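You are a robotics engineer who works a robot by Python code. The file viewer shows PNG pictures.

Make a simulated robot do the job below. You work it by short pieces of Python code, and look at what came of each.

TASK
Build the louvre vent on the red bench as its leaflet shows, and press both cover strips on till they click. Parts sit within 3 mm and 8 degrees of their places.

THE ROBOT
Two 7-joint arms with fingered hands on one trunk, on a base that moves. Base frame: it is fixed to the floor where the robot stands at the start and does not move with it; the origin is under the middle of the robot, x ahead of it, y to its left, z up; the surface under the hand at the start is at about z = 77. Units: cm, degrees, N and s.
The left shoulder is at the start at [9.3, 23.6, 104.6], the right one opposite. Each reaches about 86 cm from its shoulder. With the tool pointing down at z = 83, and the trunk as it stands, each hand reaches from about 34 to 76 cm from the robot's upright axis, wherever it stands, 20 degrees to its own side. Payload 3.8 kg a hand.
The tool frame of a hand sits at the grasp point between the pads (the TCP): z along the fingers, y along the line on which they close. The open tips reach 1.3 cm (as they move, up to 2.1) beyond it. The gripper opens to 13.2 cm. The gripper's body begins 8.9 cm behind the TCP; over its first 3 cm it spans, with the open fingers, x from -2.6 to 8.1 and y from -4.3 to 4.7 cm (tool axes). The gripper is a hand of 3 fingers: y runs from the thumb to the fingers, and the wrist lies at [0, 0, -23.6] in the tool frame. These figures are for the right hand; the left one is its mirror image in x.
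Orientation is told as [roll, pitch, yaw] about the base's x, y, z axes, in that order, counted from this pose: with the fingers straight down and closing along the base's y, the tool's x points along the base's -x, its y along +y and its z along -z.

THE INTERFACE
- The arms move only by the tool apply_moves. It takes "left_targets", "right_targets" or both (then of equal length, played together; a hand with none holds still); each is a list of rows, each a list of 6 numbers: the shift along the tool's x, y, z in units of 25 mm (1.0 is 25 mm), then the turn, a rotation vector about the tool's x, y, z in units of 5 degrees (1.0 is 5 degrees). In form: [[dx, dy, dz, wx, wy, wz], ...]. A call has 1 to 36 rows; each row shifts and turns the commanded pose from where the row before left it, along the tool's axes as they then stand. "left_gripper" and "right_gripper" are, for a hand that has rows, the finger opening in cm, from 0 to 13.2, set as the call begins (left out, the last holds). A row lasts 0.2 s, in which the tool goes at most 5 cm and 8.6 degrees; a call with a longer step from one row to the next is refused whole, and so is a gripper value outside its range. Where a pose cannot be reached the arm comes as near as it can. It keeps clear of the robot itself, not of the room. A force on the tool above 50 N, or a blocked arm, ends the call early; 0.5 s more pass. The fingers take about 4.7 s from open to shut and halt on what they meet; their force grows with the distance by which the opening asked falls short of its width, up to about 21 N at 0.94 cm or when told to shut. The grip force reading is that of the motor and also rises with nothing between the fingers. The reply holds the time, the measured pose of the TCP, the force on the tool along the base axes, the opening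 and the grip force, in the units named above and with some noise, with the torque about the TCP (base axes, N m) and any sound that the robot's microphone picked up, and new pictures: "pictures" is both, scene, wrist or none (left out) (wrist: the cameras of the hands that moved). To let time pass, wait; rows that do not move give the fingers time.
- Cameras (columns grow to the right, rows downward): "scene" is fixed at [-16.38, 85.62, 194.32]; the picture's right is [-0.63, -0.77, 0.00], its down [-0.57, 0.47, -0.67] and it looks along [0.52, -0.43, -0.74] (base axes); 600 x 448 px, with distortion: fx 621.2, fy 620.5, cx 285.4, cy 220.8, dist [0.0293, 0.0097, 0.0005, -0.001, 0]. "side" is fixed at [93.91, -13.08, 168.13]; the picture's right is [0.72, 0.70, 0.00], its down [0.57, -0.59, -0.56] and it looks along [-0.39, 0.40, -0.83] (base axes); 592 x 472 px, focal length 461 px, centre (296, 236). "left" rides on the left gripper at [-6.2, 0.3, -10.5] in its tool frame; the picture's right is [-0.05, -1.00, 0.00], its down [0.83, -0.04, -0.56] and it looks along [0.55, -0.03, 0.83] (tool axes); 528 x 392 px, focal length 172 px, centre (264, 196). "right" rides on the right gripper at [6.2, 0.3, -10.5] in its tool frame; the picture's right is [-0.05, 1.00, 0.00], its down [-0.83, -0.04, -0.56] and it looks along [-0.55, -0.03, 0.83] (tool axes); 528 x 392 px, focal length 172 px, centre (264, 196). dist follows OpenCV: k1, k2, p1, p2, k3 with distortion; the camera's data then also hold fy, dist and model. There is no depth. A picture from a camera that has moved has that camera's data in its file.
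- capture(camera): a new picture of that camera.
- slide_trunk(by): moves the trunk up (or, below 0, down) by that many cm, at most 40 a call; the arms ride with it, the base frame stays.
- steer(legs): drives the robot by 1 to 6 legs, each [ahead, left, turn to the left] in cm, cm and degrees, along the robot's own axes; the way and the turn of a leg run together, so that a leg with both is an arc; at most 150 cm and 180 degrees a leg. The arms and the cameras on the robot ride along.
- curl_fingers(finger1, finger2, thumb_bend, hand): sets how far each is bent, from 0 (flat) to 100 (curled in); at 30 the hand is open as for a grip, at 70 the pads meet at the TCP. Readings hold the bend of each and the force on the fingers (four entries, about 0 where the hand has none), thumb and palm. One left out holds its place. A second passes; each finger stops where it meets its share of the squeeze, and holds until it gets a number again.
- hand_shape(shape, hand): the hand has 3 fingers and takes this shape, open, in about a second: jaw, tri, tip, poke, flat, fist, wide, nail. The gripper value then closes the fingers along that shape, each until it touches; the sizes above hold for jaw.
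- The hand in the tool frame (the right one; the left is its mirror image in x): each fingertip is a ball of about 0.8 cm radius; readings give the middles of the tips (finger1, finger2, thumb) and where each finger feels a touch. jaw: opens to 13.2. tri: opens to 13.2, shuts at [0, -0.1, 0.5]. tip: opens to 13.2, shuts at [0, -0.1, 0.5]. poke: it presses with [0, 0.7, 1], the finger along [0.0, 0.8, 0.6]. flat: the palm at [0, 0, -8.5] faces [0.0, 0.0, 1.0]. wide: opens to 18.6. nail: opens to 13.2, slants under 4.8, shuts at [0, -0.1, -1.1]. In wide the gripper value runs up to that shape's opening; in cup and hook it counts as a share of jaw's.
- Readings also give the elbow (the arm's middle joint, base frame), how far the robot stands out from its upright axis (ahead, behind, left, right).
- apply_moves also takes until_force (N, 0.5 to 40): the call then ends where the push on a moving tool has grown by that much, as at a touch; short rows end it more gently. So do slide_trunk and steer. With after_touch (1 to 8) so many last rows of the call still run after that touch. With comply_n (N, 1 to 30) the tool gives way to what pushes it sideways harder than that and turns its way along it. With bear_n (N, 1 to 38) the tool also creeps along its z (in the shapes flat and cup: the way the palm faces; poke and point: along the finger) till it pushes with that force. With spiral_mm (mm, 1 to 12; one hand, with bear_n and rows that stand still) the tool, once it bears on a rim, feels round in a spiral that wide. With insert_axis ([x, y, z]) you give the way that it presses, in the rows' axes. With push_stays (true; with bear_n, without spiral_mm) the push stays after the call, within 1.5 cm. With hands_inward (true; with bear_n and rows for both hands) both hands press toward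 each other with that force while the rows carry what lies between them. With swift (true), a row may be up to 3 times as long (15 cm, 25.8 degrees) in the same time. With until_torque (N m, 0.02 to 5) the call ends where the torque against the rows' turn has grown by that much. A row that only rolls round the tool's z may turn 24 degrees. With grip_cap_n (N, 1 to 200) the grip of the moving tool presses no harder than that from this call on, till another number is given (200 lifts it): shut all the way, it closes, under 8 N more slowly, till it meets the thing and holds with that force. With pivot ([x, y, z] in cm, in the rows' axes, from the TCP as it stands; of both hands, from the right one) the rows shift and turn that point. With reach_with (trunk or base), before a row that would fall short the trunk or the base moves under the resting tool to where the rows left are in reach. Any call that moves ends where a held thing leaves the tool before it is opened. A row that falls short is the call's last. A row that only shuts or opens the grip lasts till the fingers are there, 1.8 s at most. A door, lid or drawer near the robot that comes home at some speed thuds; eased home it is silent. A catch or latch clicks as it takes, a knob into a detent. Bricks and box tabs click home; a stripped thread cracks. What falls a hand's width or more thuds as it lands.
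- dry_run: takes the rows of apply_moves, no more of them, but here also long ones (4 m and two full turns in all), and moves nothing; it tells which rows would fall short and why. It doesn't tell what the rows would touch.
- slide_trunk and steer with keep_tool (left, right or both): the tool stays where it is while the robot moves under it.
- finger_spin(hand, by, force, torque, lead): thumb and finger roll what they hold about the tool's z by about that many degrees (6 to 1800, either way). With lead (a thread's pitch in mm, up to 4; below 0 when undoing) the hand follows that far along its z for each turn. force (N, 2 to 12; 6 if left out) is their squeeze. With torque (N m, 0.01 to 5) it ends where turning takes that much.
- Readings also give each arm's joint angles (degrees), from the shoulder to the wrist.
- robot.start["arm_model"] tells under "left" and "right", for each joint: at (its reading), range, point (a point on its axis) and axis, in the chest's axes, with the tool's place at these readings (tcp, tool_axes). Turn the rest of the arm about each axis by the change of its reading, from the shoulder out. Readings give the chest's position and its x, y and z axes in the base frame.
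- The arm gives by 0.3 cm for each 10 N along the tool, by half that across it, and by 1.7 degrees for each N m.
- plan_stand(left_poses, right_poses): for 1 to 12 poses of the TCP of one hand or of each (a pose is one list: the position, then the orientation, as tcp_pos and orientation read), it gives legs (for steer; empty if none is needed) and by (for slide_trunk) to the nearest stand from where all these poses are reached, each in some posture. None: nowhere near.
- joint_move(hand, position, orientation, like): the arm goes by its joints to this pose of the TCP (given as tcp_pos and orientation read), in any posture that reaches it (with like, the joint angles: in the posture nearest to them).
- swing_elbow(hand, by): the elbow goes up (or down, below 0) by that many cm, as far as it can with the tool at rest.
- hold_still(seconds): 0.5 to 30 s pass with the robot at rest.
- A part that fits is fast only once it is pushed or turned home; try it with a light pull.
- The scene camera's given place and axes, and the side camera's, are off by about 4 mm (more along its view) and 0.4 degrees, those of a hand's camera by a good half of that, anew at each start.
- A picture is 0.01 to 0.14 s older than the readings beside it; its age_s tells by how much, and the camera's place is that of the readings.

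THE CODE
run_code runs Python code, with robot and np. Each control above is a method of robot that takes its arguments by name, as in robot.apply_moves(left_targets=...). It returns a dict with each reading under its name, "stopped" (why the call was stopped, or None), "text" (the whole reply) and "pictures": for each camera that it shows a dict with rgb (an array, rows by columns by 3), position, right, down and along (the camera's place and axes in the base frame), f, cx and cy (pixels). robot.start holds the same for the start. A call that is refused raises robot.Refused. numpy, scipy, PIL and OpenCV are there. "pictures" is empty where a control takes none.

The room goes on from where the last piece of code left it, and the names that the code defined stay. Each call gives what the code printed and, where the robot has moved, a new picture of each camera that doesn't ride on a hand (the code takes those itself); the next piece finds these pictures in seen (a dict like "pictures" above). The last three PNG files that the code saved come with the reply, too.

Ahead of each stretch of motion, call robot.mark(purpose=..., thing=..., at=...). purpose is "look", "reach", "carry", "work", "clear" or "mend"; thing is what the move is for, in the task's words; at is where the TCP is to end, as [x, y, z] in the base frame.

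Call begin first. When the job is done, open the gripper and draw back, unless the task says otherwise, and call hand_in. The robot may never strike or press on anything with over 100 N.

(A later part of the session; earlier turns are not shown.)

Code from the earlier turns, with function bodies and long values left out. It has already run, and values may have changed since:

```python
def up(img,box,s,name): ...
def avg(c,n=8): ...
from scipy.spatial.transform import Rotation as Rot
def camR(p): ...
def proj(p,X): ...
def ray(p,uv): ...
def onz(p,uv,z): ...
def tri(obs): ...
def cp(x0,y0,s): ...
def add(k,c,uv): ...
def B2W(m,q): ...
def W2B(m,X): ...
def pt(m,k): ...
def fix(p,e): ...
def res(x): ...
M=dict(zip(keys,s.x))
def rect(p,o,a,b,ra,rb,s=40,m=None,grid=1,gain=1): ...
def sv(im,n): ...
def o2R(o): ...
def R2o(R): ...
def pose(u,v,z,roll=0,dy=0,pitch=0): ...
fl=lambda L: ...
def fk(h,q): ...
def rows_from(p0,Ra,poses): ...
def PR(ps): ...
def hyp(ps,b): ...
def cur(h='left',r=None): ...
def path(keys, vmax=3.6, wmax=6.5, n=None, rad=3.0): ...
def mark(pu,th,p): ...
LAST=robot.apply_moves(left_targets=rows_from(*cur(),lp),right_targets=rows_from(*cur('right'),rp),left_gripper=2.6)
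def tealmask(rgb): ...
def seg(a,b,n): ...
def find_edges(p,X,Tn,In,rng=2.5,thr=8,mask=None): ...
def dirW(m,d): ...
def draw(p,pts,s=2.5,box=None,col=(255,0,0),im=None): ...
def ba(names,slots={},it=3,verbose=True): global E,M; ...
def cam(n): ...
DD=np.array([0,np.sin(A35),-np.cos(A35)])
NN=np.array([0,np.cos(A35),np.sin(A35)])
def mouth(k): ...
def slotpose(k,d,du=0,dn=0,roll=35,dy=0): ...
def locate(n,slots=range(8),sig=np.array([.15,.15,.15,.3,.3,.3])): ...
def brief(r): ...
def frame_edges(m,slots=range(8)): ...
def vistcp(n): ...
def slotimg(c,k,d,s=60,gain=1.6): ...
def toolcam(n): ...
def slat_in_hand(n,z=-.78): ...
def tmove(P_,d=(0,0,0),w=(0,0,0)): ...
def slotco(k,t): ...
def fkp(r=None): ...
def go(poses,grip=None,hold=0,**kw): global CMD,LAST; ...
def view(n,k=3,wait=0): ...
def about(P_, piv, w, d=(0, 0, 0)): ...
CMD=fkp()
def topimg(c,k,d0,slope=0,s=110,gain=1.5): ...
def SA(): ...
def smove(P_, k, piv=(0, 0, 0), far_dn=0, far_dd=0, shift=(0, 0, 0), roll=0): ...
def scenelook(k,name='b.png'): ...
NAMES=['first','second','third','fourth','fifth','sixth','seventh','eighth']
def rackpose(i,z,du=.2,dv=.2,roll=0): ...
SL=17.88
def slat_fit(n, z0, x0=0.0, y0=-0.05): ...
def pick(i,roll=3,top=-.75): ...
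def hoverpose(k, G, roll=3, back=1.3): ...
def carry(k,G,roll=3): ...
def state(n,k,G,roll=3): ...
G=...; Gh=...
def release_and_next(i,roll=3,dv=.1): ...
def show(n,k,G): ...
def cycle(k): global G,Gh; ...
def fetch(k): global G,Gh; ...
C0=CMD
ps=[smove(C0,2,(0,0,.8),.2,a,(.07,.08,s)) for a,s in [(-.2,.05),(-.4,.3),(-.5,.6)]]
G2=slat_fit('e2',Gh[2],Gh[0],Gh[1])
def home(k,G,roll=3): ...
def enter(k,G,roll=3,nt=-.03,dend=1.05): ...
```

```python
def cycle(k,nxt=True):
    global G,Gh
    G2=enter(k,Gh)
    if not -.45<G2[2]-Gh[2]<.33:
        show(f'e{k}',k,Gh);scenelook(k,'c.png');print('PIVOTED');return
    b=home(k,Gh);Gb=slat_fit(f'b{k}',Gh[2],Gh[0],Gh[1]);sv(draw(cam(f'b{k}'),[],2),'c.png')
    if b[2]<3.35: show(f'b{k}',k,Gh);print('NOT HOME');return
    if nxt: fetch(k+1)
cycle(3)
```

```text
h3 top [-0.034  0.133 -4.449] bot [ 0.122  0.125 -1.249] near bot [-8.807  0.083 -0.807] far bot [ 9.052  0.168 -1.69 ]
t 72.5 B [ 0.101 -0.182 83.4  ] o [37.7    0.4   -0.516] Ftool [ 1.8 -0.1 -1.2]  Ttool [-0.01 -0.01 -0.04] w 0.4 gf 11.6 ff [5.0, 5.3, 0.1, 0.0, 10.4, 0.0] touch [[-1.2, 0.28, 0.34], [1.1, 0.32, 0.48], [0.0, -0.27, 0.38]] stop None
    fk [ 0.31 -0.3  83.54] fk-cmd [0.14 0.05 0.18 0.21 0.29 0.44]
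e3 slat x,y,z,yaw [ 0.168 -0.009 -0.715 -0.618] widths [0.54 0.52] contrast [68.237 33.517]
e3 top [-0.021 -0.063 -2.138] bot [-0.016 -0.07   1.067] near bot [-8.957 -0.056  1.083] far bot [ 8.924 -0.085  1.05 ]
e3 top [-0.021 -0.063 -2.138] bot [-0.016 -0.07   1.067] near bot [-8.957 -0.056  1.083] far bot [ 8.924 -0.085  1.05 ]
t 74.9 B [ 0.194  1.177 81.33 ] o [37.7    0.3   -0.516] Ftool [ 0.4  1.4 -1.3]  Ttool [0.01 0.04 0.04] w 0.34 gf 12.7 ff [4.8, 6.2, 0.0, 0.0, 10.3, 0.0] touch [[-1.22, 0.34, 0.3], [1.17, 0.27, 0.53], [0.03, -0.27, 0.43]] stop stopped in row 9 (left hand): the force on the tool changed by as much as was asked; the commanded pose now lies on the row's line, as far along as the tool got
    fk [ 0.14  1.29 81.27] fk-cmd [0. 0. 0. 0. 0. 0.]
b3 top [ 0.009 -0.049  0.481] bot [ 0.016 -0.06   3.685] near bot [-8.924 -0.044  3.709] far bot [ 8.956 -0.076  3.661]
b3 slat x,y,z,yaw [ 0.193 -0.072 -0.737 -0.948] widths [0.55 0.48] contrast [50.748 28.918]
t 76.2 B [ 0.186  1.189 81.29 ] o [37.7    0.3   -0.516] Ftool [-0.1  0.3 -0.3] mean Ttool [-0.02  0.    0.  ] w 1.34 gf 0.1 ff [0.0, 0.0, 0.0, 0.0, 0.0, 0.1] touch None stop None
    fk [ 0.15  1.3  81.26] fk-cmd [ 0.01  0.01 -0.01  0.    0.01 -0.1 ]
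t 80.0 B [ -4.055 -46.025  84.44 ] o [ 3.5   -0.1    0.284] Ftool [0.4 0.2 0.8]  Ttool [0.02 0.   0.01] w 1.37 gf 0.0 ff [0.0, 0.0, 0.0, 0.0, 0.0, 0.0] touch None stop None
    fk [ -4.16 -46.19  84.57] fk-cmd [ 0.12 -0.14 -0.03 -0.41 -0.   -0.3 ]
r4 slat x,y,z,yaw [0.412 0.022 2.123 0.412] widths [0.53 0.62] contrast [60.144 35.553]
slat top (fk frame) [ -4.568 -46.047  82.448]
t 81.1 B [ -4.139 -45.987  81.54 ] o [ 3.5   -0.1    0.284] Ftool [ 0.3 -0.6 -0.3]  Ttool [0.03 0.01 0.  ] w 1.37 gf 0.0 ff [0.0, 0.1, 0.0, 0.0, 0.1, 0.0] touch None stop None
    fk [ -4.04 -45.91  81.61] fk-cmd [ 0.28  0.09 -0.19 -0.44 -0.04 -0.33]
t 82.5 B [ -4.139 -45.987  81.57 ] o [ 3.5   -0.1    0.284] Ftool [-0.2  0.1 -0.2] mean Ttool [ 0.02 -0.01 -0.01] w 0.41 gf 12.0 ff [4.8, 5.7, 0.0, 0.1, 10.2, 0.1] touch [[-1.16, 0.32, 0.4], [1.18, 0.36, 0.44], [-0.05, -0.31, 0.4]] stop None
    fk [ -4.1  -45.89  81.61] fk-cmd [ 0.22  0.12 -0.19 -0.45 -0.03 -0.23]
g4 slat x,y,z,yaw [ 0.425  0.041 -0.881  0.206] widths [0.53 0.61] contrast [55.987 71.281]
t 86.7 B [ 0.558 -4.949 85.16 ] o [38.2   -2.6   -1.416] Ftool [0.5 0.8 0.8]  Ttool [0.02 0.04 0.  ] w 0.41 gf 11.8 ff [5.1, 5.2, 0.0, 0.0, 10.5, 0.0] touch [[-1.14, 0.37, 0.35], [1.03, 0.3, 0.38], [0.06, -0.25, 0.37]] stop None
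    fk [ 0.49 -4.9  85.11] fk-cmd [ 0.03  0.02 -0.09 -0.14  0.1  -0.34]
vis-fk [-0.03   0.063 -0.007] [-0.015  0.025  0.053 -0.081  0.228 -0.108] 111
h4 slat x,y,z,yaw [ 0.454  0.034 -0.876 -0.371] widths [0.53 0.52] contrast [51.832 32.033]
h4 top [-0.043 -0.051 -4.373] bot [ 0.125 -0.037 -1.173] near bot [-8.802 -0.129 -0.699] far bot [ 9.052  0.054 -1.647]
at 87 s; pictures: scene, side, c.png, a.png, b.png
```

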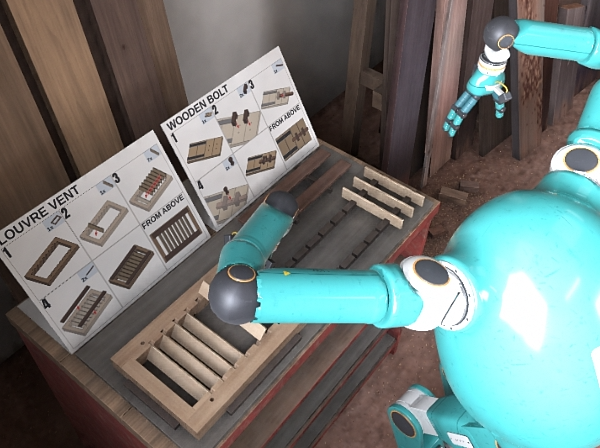

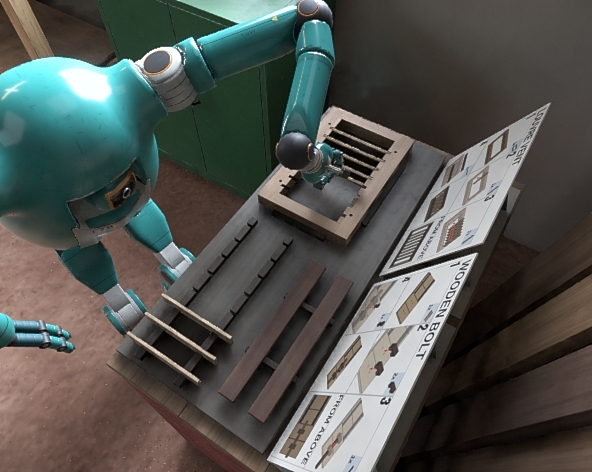

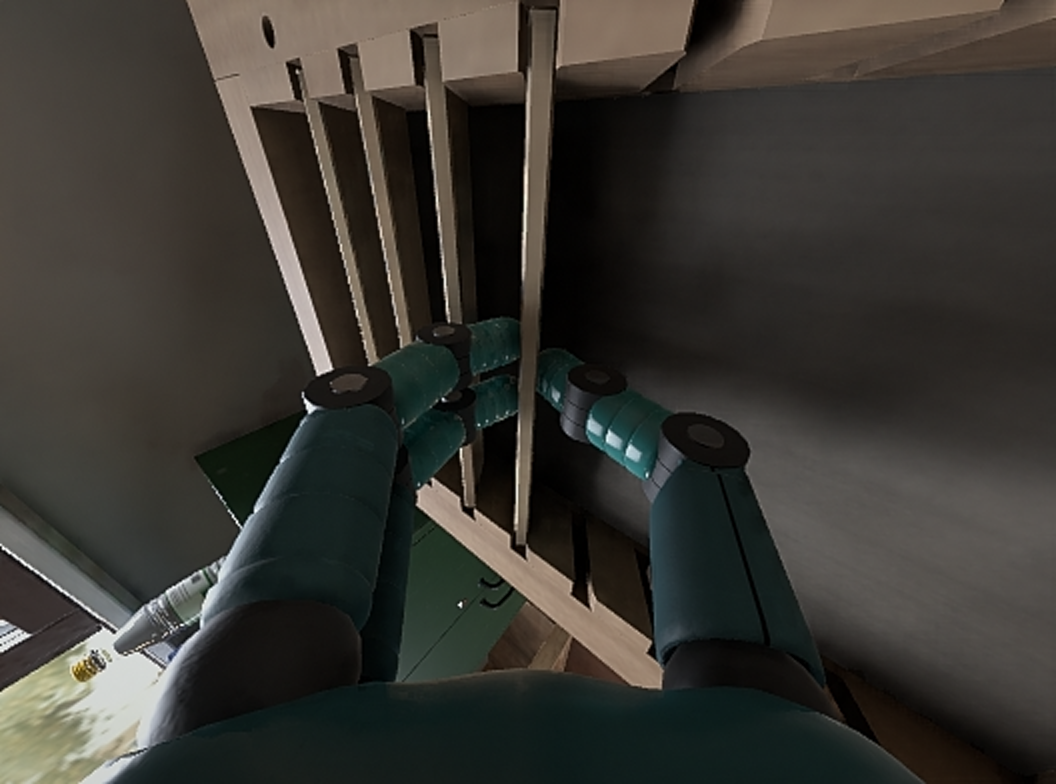

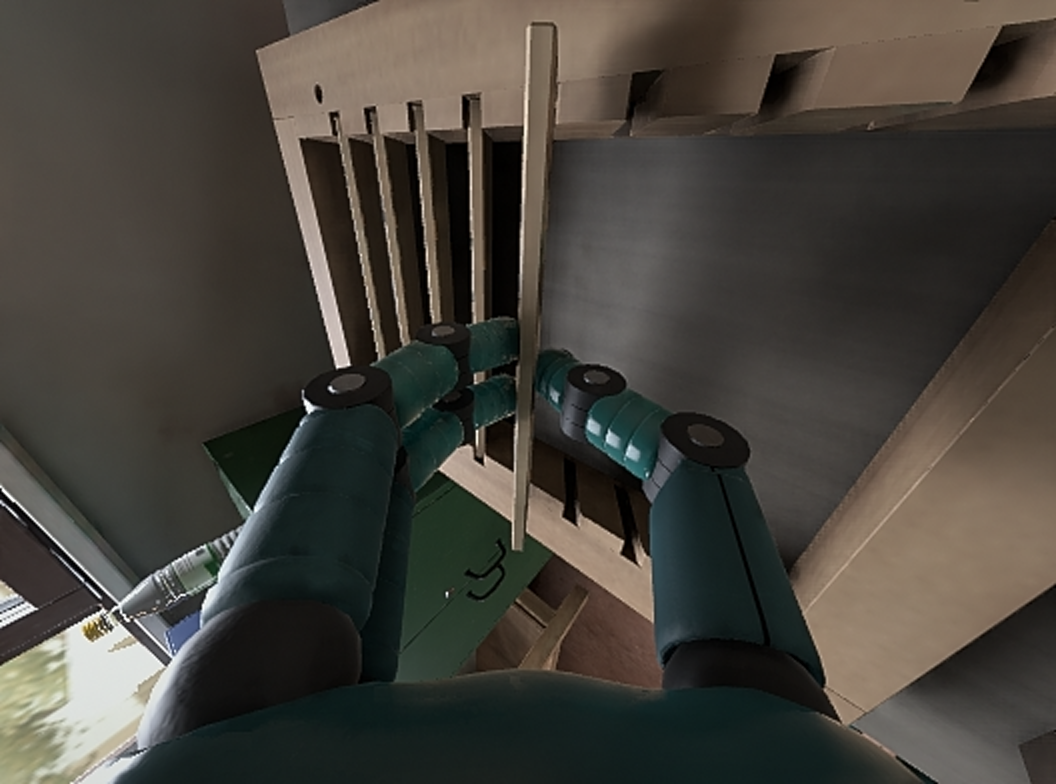

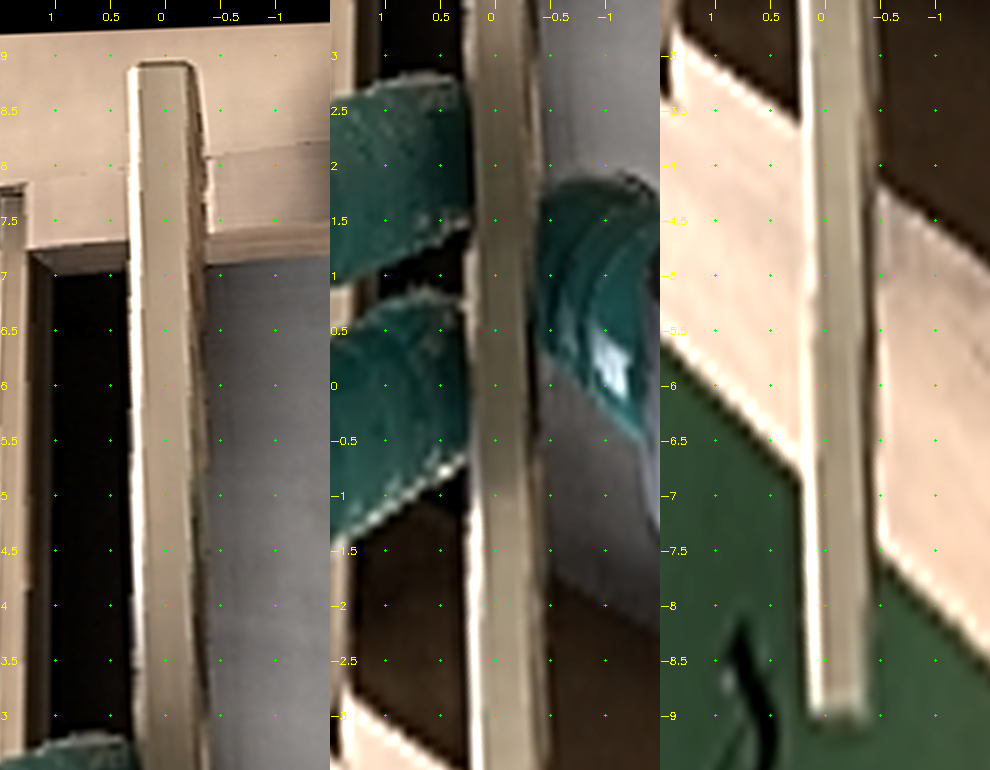

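```python
def cycle(k,nxt=True,nt=-.02):
    global G,Gh
    G2=enter(k,Gh,nt=nt)
    if not -.45<G2[2]-Gh[2]<.33:
        show(f'e{k}',k,Gh);scenelook(k,'c.png');print('PIVOTED');return
    b=home(k,Gh);Gb=slat_fit(f'b{k}',Gh[2],Gh[0],Gh[1]);sv(draw(cam(f'b{k}'),[],2),'c.png')
    if b[2]<3.35: show(f'b{k}',k,Gh);print('NOT HOME');return
    if nxt: fetch(k+1)
cycle(4,nt=.03)
```

```text
h4 top [-0.043 -0.051 -4.373] bot [ 0.125 -0.037 -1.173] near bot [-8.802 -0.129 -0.699] far bot [ 9.052  0.054 -1.647]
t 89.0 B [ 0.667 -3.665 83.5  ] o [38.2    0.2   -0.516] Ftool [ 1.4 -0.7 -0. ]  Ttool [0.02 0.02 0.01] w 0.41 gf 11.8 ff [5.1, 5.2, 0.0, 0.0, 10.5, 0.0] touch [[-1.18, 0.29, 0.36], [1.12, 0.29, 0.47], [0.03, -0.31, 0.31]] stop None
    fk [ 0.46 -3.57 83.35] fk-cmd [-0.    0.01 -0.04 -0.23 -0.04 -0.01]
e4 slat x,y,z,yaw [ 0.46   0.054 -0.86  -0.412] widths [0.54 0.5 ] contrast [59.098 42.34 ]
e4 top [-0.002  0.083 -2.217] bot [0.004 0.099 0.987] near bot [-8.936  0.132  1.008] far bot [8.944 0.065 0.966]
e4 top [-0.002  0.083 -2.217] bot [0.004 0.099 0.987] near bot [-8.936  0.132  1.008] far bot [8.944 0.065 0.966]
t 91.8 B [ 0.615 -2.164 81.14 ] o [38.2    0.1   -0.616] Ftool [ 0.5  0.9 -0.3]  Ttool [ 0.02 -0.    0.01] w 0.41 gf 11.8 ff [5.8, 5.7, 0.1, 0.0, 10.9, 0.0] touch [[-1.25, 0.26, 0.38], [1.15, 0.32, 0.35], [0.04, -0.35, 0.41]] stop stopped in row 10 (left hand): the force on the tool changed by as much as was asked; the commanded pose now lies on the row's line, as far along as the tool got
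    fk [ 0.45 -2.07 81.11] fk-cmd [0. 0. 0. 0. 0. 0.]
b4 top [-0.002 -0.033  0.464] bot [ 0.008 -0.015  3.669] near bot [-8.932  0.015  3.701] far bot [ 8.949 -0.045  3.636]
b4 slat x,y,z,yaw [ 0.475  0.014 -0.924 -0.412] widths [0.54 0.55] contrast [50.666 30.601]
t 93.2 B [ 0.549 -1.987 81.07 ] o [38.2    0.2   -0.616] Ftool [ 0.   0.2 -0.3] mean Ttool [ 0.03 -0.03 -0.01] w 1.39 gf 0.1 ff [0.1, 0.0, 0.1, 0.1, 0.1, 0.0] touch None stop None
    fk [ 0.47 -2.05 81.04] fk-cmd [ 0.02  0.02 -0.07  0.03 -0.04 -0.08]
t 97.2 B [ -4.079 -51.102  84.4  ] o [3.    0.1   0.084] Ftool [ 0.6 -0.2 -0.7]  Ttool [-0.    0.02 -0.02] w 1.44 gf 0.0 ff [0.0, 0.0, 0.1, 0.0, 0.0, 0.0] touch None stop None
    fk [ -4.14 -51.16  84.5 ] fk-cmd [ 0.14 -0.11 -0.1  -0.17  0.11  0.05]
r5 slat x,y,z,yaw [0.366 0.056 2.137 0.165] widths [0.54 0.64] contrast [68.858 48.814]
slat top (fk frame) [ -4.505 -50.988  82.366]
t 98.4 B [ -3.922 -50.981  81.61 ] o [ 3.     0.1   -0.016] Ftool [-0.6  0.6  0.1]  Ttool [0. 0. 0.] w 1.44 gf 0.2 ff [0.0, 0.1, 0.1, 0.0, 0.0, 0.0] touch None stop None
    fk [ -4.05 -50.93  81.73] fk-cmd [ 0.2   0.02  0.01 -0.14  0.04 -0.02]
t 99.6 B [ -3.922 -50.981  81.61 ] o [ 3.     0.1   -0.016] Ftool [-0.2  0.5 -0.4] mean Ttool [-0.    0.02 -0.02] w 0.28 gf 12.3 ff [4.2, 5.0, 0.0, 0.1, 9.0, 0.0] touch [[-1.33, 0.28, 0.49], [1.05, 0.2, 0.53], [0.05, -0.34, 0.44]] stop None
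    fk [ -4.05 -50.93  81.72] fk-cmd [ 0.2   0.02  0.   -0.14  0.04 -0.02]
g5 slat x,y,z,yaw [ 0.391 -0.075 -0.78  -0.247] widths [0.54 0.59] contrast [61.453 54.184]
t 103.9 B [ 0.568 -8.206 85.23 ] o [38.2   -2.2   -1.716] Ftool [ 0.1  0.2 -0. ]  Ttool [ 0.01 -0.02 -0.  ] w 0.23 gf 12.1 ff [5.1, 5.4, 0.1, 0.0, 10.6, 0.0] touch [[-1.21, 0.3, 0.38], [1.09, 0.15, 0.48], [-0.03, -0.32, 0.39]] stop None
    fk [ 0.56 -8.21 85.28] fk-cmd [ 0.15  0.08 -0.06 -0.08  0.24  0.04]
vis-fk [-0.079 -0.071 -0.09 ] [ 0.14   0.086  0.068 -0.131  0.06   0.037] 132
h5 slat x,y,z,yaw [ 0.407 -0.027 -0.676 -0.536] widths [0.54 0.58] contrast [42.749 45.324]
h5 top [ 0.045 -0.083 -4.277] bot [ 0.206 -0.073 -1.076] near bot [-8.723 -0.129 -0.623] far bot [ 9.134 -0.016 -1.529]
at 104 s; pictures: scene, side, c.png, a.png, b.png
```

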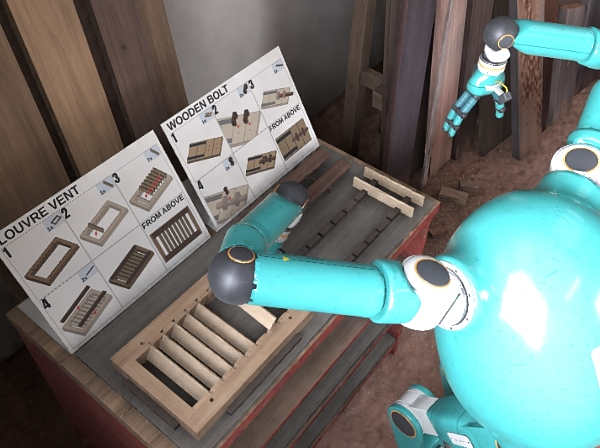

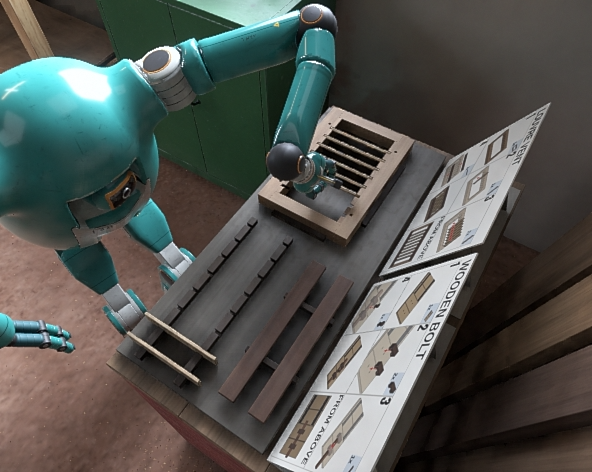

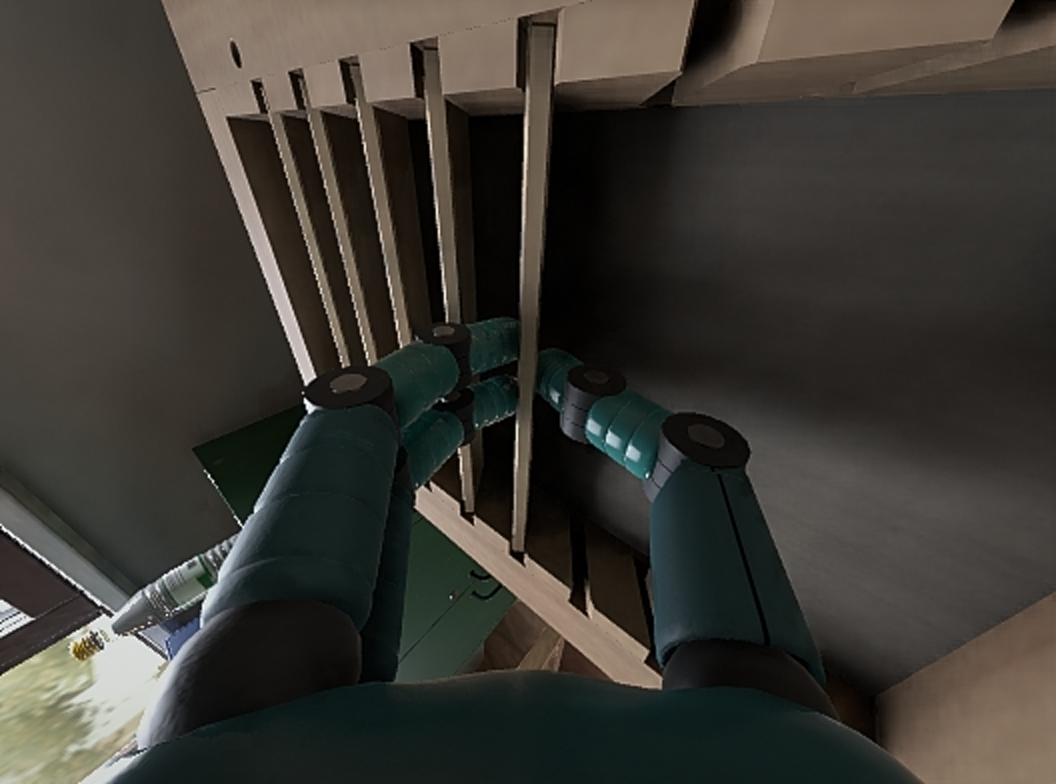

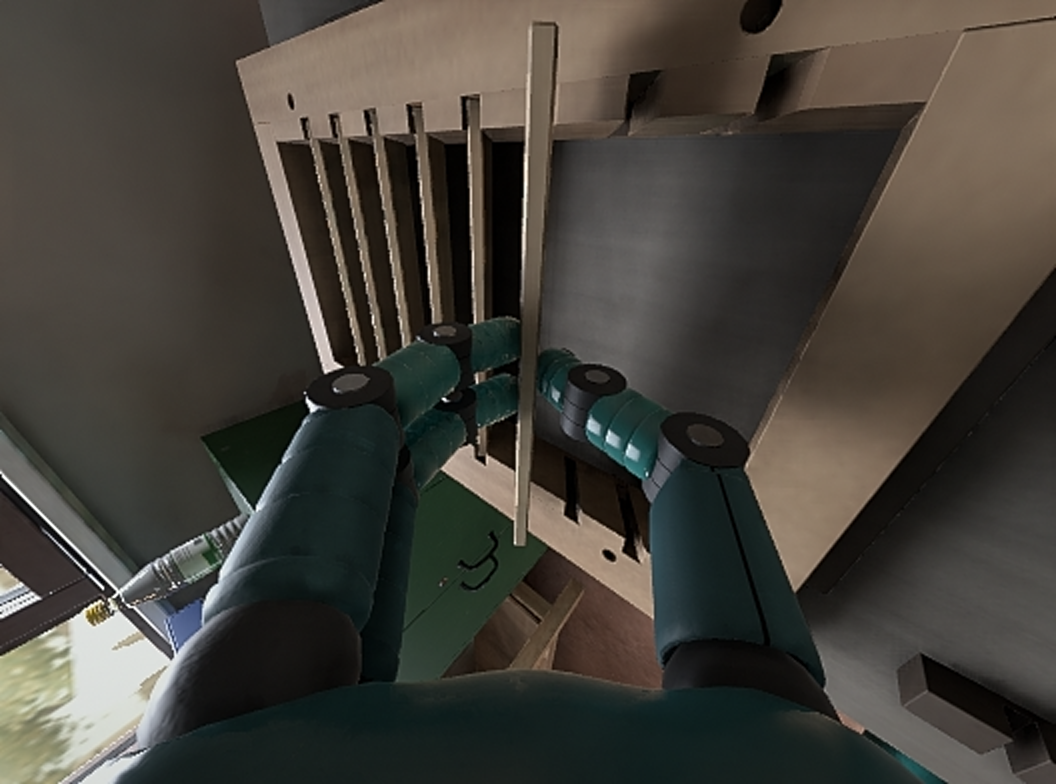

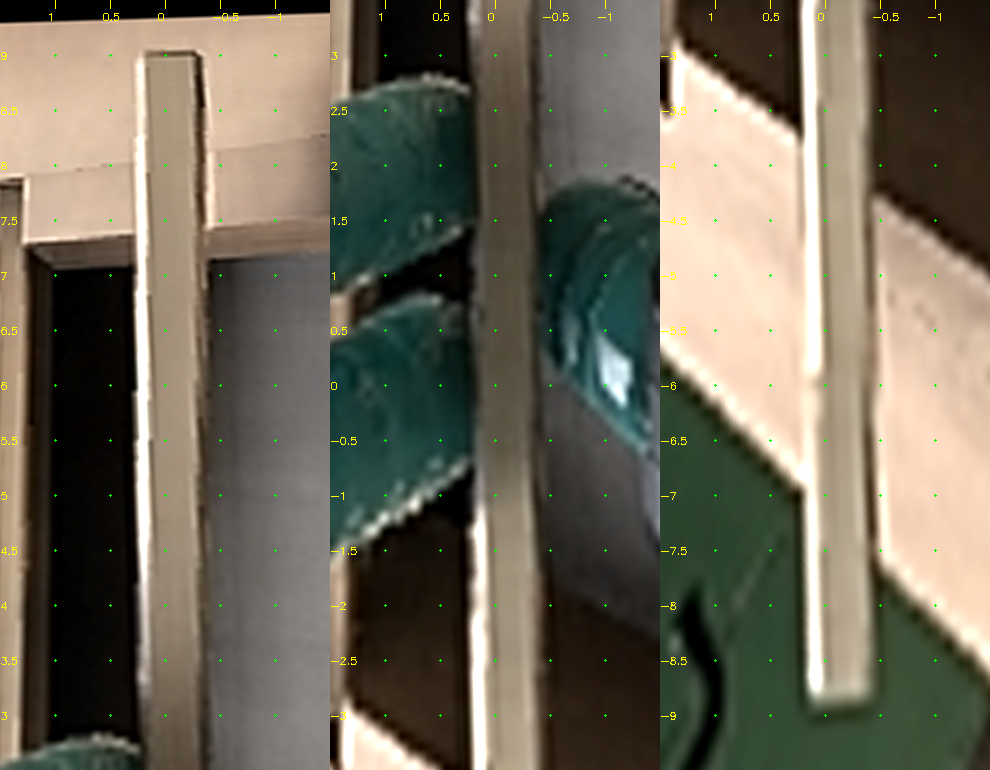

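```python
HR={6:36.5,7:34.5}
def hoverpose(k,G,roll=3,back=1.3):
    R=o2R([HR.get(k,38),0,M['yaw']])@Rot.from_euler('z',.45,degrees=True).as_matrix();bot=np.array([G[0],G[1]-3.2*np.radians(roll),G[2]+3.2])
    P_=(B2W(M,mouth(k)-back*DD+[.15,0,0]-.05*NN)-R@bot,R)
    return smove(P_,k,(0,0,-back),0,-3)
cycle(5,nt=-.01)
```

```text
h5 top [ 0.045 -0.083 -4.277] bot [ 0.206 -0.073 -1.076] near bot [-8.723 -0.129 -0.623] far bot [ 9.134 -0.016 -1.529]
t 106.2 B [ 0.411 -7.072 83.64 ] o [38.     0.1   -0.316] Ftool [-0.2 -0.  -0.4]  Ttool [-0.01  0.02 -0.01] w 0.25 gf 12.0 ff [4.8, 5.5, 0.0, 0.1, 10.7, 0.0] touch [[-1.15, 0.29, 0.45], [1.03, 0.28, 0.44], [0.0, -0.25, 0.46]] stop None
    fk [ 0.42 -6.92 83.7 ] fk-cmd [ 0.07  0.08  0.08 -0.02  0.06  0.04]
e5 slat x,y,z,yaw [ 0.398 -0.018 -0.682 -0.412] widths [0.54 0.51] contrast [55.52 44.78]
e5 top [-0.111  0.084 -2.227] bot [-0.105  0.089  0.978] near bot [-9.045  0.071  1.   ] far bot [8.835 0.107 0.955]
e5 top [-0.111  0.084 -2.227] bot [-0.105  0.089  0.978] near bot [-9.045  0.071  1.   ] far bot [8.835 0.107 0.955]
t 108.2 B [ 0.445 -5.905 81.89 ] o [38.     0.1   -0.316] Ftool [ 1.4 -0.2  0.5]  Ttool [-0.03  0.01 -0.03] w 0.25 gf 11.7 ff [5.1, 5.4, 0.0, 0.0, 10.6, 0.0] touch [[-1.19, 0.33, 0.36], [1.14, 0.34, 0.47], [-0.08, -0.31, 0.37]] stop stopped in row 8 (left hand): the force on the tool changed by as much as was asked; the commanded pose now lies on the row's line, as far along as the tool got
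    fk [ 0.52 -5.84 82.  ] fk-cmd [0. 0. 0. 0. 0. 0.]
b5 top [ 0.005  0.015 -0.205] bot [0.013 0.021 2.999] near bot [-8.928  0.003  3.026] far bot [8.953 0.038 2.972]
b5 slat x,y,z,yaw [ 0.441 -0.024 -0.779 -0.577] widths [0.53 0.5 ] contrast [59.205  7.042]
NOT HOME
at 108 s; pictures: scene, side, c.png, a.png, b.png
```

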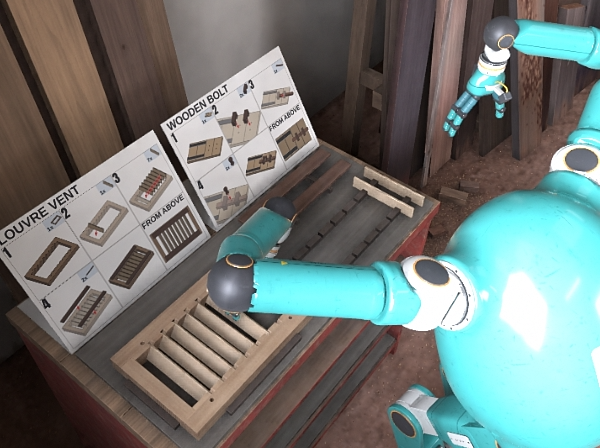

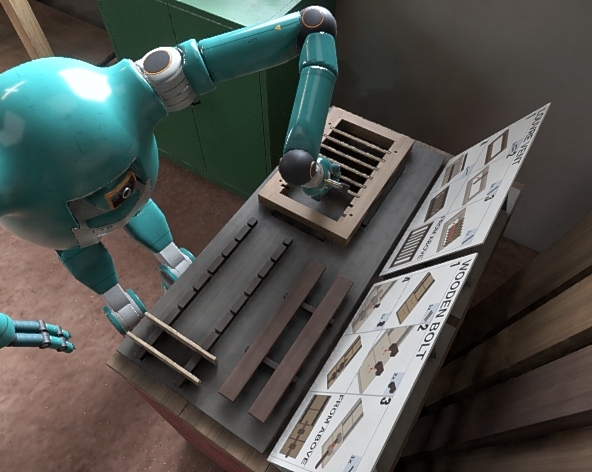

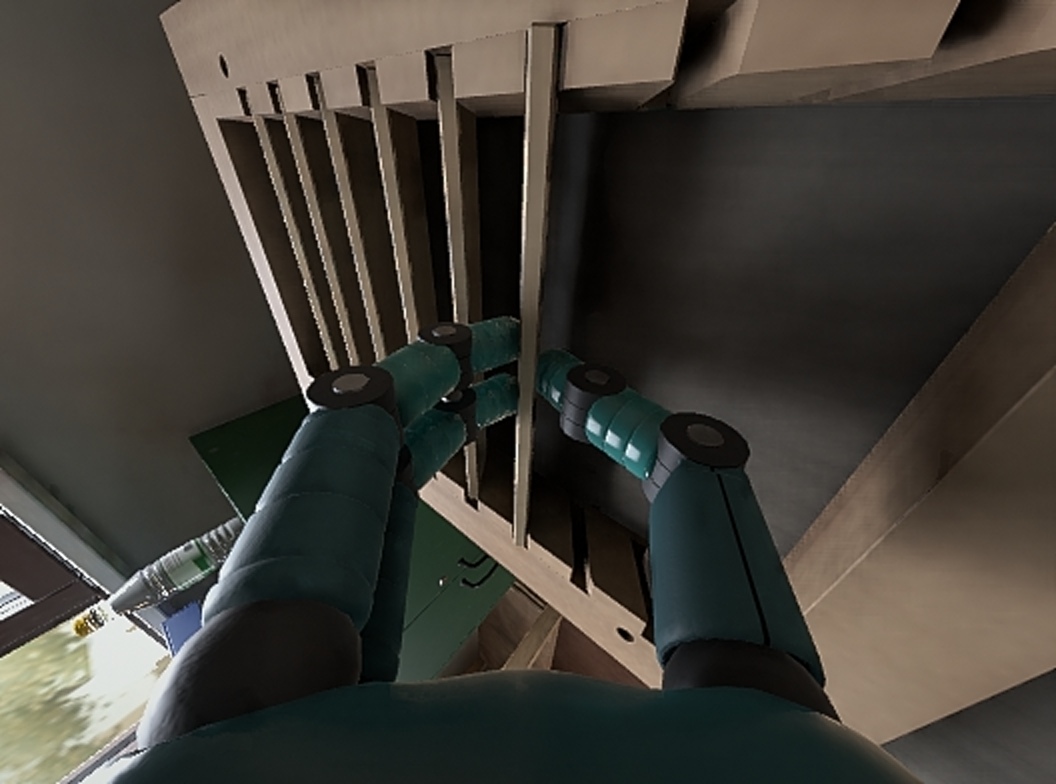

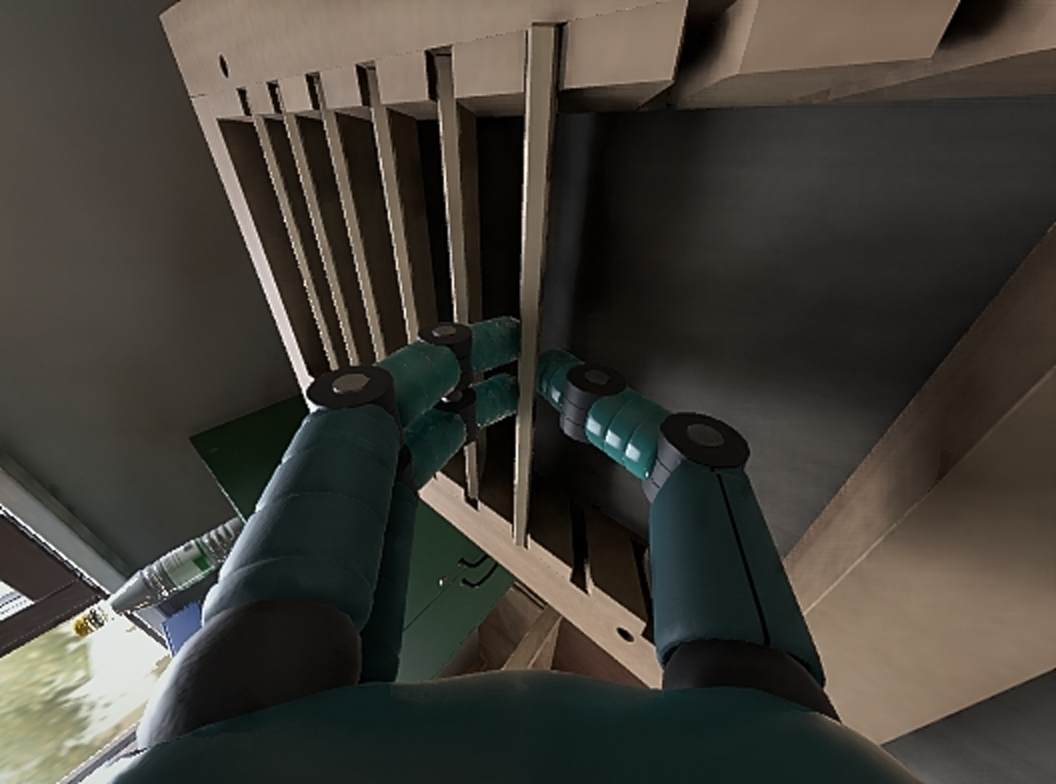

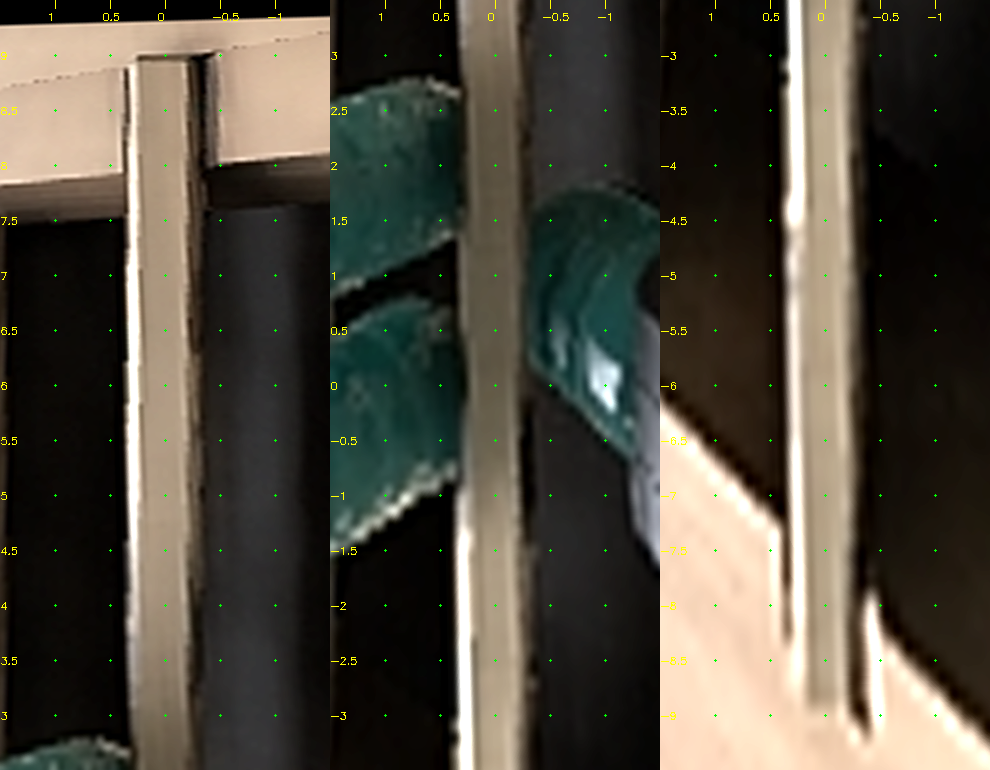

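```python
mark('clear','sixth slat',CMD[0])
go([],grip=1.4,hold=1)
view('o5');locate('o5',range(6,8));Go=slat_fit('o5',Gh[2]+.4,Gh[0],Gh[1]);state('o5',5,Go);show('o5',5,Go)
```

```text
t 109.3 B [ 0.484 -5.913 81.88 ] o [38.     0.1   -0.316] Ftool [ 0.5 -0.2 -0.3] mean Ttool [ 0.01  0.02 -0.01] w 1.22 gf 0.1 ff [0.1, 0.0, 0.0, 0.0, 0.0, 0.0] touch None stop None
    fk [ 0.58 -5.81 82.  ] fk-cmd [ 0.06  0.03 -0.   -0.01  0.03 -0.09]
o5 slat x,y,z,yaw [ 0.475 -0.13   0.012 -0.33 ] widths [0.55 0.57] contrast [54.534 37.402]
o5 top [-0.023 -0.062  0.49 ] bot [-0.015 -0.055  3.695] near bot [-8.955 -0.04   3.718] far bot [ 8.925 -0.071  3.672]
at 109 s; pictures: scene, side, a.png, b.png
```

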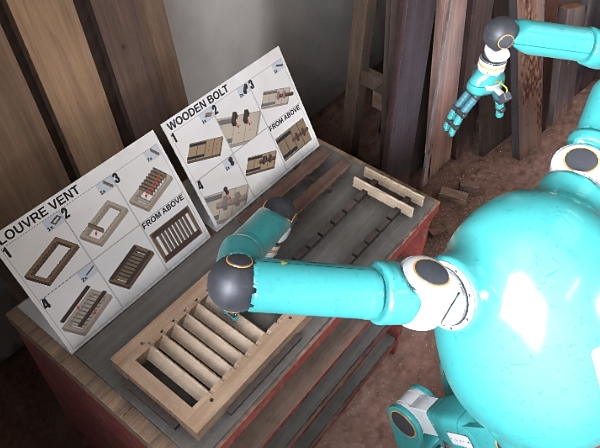

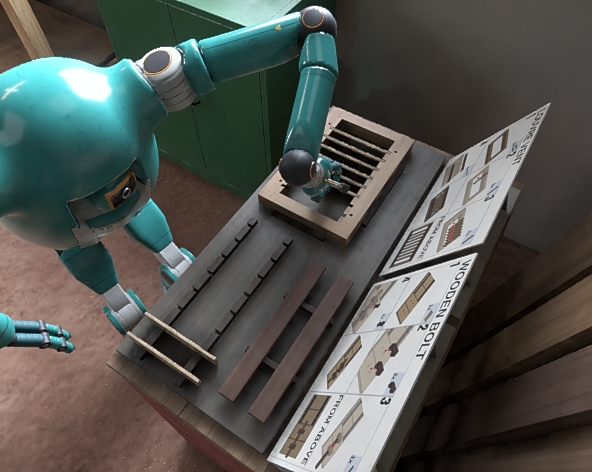

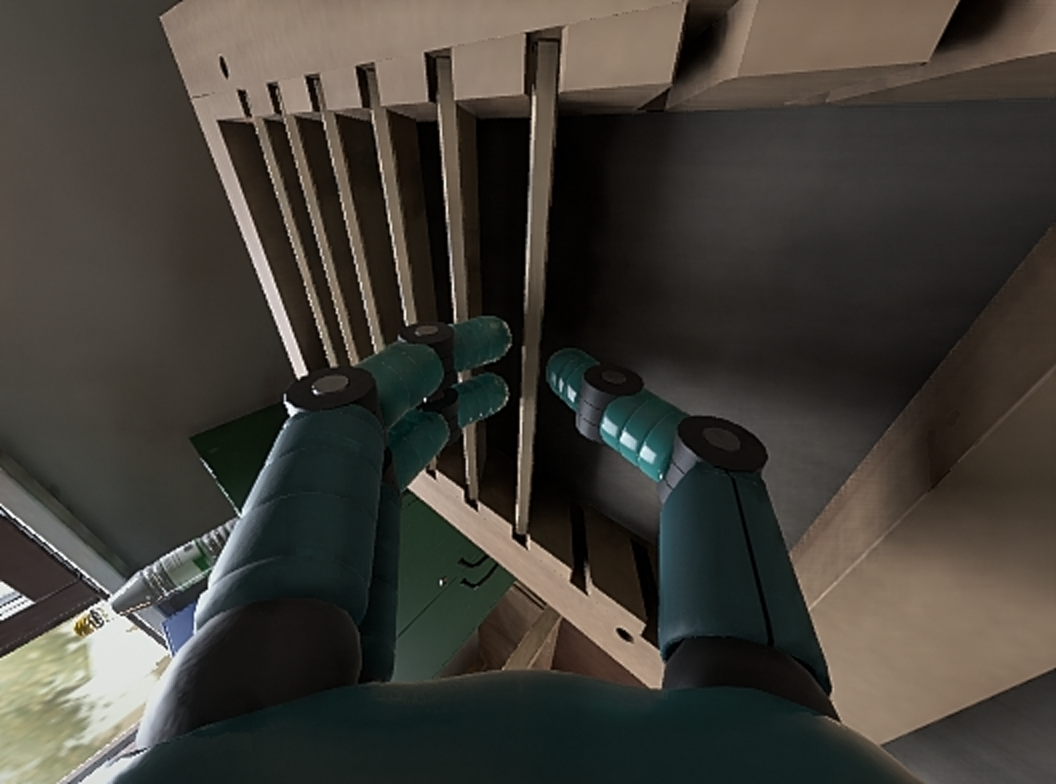

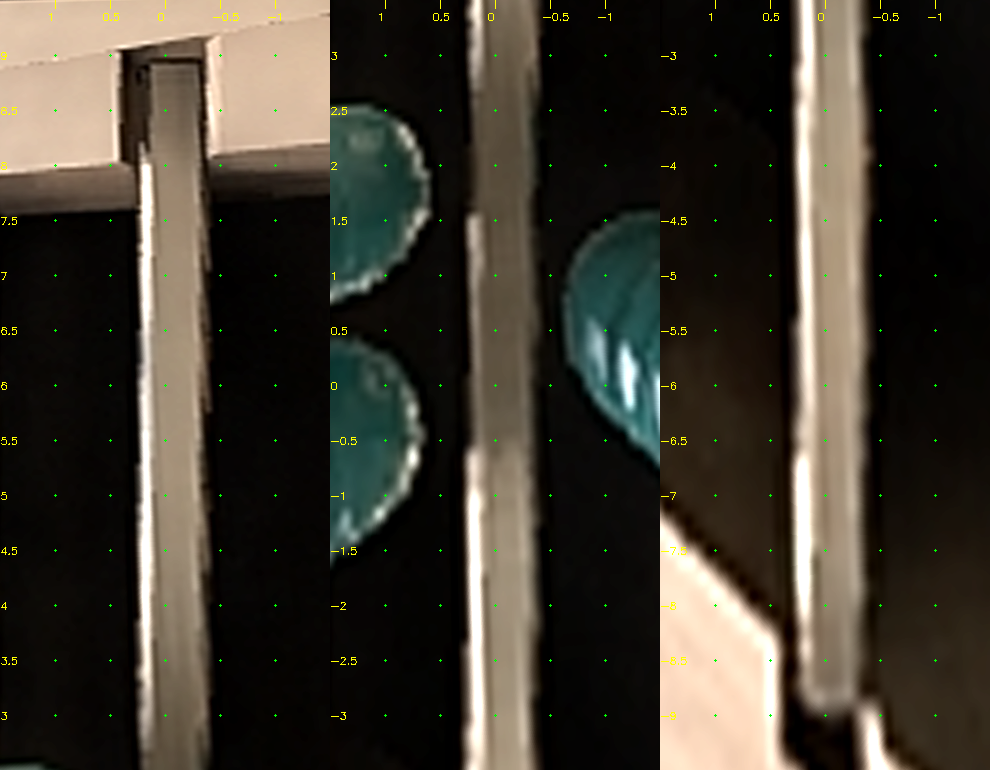

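```python
def release_and_next(i,roll=3,dv=.1):
    if LAST['left_grip_force']>2:
        mark('clear',NAMES[i-1]+' slat',CMD[0]);go([],grip=1.4,hold=1)
    T=rackpose(i,84.6,du=.1,dv=dv,roll=roll);d=SA()[:,2]
    ps=path([CMD,(CMD[0]-(88-CMD[0][2])/.9*d,CMD[1]),rackpose(i,88,dv=dv,roll=roll),T])
    tx=robot.dry_run(left_targets=rows_from(*CMD,ps+[rackpose(i,81.6,roll=roll)]))['text']
    assert tx.startswith('every'),tx
    mark('reach',NAMES[i]+' slat',T[0])
    go(ps)
fetch(6)
```

```text
t 113.3 B [ -4.263 -55.963  84.59 ] o [3.2   0.    0.084] Ftool [ 0.2 -0.3  0.2]  Ttool [ 0.02  0.02 -0.01] w 1.35 gf 0.1 ff [0.1, 0.1, 0.1, 0.0, 0.1, 0.0] touch None stop None
    fk [ -4.11 -55.91  84.57] fk-cmd [ 0.27  0.04 -0.03 -0.2  -0.   -0.13]
r6 slat x,y,z,yaw [0.233 0.028 2.226 1.401] widths [0.55 0.48] contrast [75.092  7.266]
slat top (fk frame) [ -4.342 -55.761  82.349]
t 114.5 B [ -3.943 -55.947  81.62 ] o [ 3.1   -0.1    0.184] Ftool [-0.  -0.9 -0.2]  Ttool [-0.01  0.01  0.02] w 1.35 gf 0.0 ff [0.1, 0.1, 0.0, 0.0, 0.1, 0.1] touch None stop None
    fk [ -3.9  -55.78  81.62] fk-cmd [ 0.19 -0.06 -0.09 -0.14 -0.01 -0.02]
t 115.8 B [ -3.934 -55.949  81.62 ] o [ 3.1   -0.1    0.184] Ftool [ 0.1 -0.2 -0.2] mean Ttool [-0.    0.01  0.04] w 0.26 gf 12.3 ff [4.8, 5.7, 0.0, 0.0, 10.8, 0.1] touch [[-1.21, 0.2, 0.34], [1.23, 0.2, 0.5], [-0.01, -0.42, 0.37]] stop None
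    fk [ -3.91 -55.82  81.61] fk-cmd [ 0.19 -0.1  -0.09 -0.04  0.01 -0.02]
g6 slat x,y,z,yaw [ 0.52   0.057 -0.828  0.577] widths [0.54 0.65] contrast [55.239 10.578]
t 120.1 B [  0.506 -11.715  85.22 ] o [36.5   -1.9   -1.516] Ftool [0.4 0.1 0.4]  Ttool [-0.    0.01 -0.  ] w 0.26 gf 12.3 ff [5.1, 5.5, 0.0, 0.0, 10.7, 0.0] touch [[-1.15, 0.37, 0.36], [1.05, 0.19, 0.47], [-0.06, -0.45, 0.4]] stop None
    fk [  0.54 -11.77  85.16] fk-cmd [-0.01 -0.06 -0.1  -0.01  0.41 -0.26]
vis-fk [-0.104  0.007 -0.045] [ 0.036  0.078  0.089 -0.148  0.233  0.01 ] 123
h6 slat x,y,z,yaw [ 0.529 -0.    -0.822 -0.783] widths [0.53 0.57] contrast [59.665 43.32 ]
h6 top [-0.131 -0.157 -4.412] bot [ 0.015 -0.235 -1.212] near bot [-8.915 -0.322 -0.799] far bot [ 8.946 -0.149 -1.625]
at 120 s; pictures: scene, side, a.png, b.png
```

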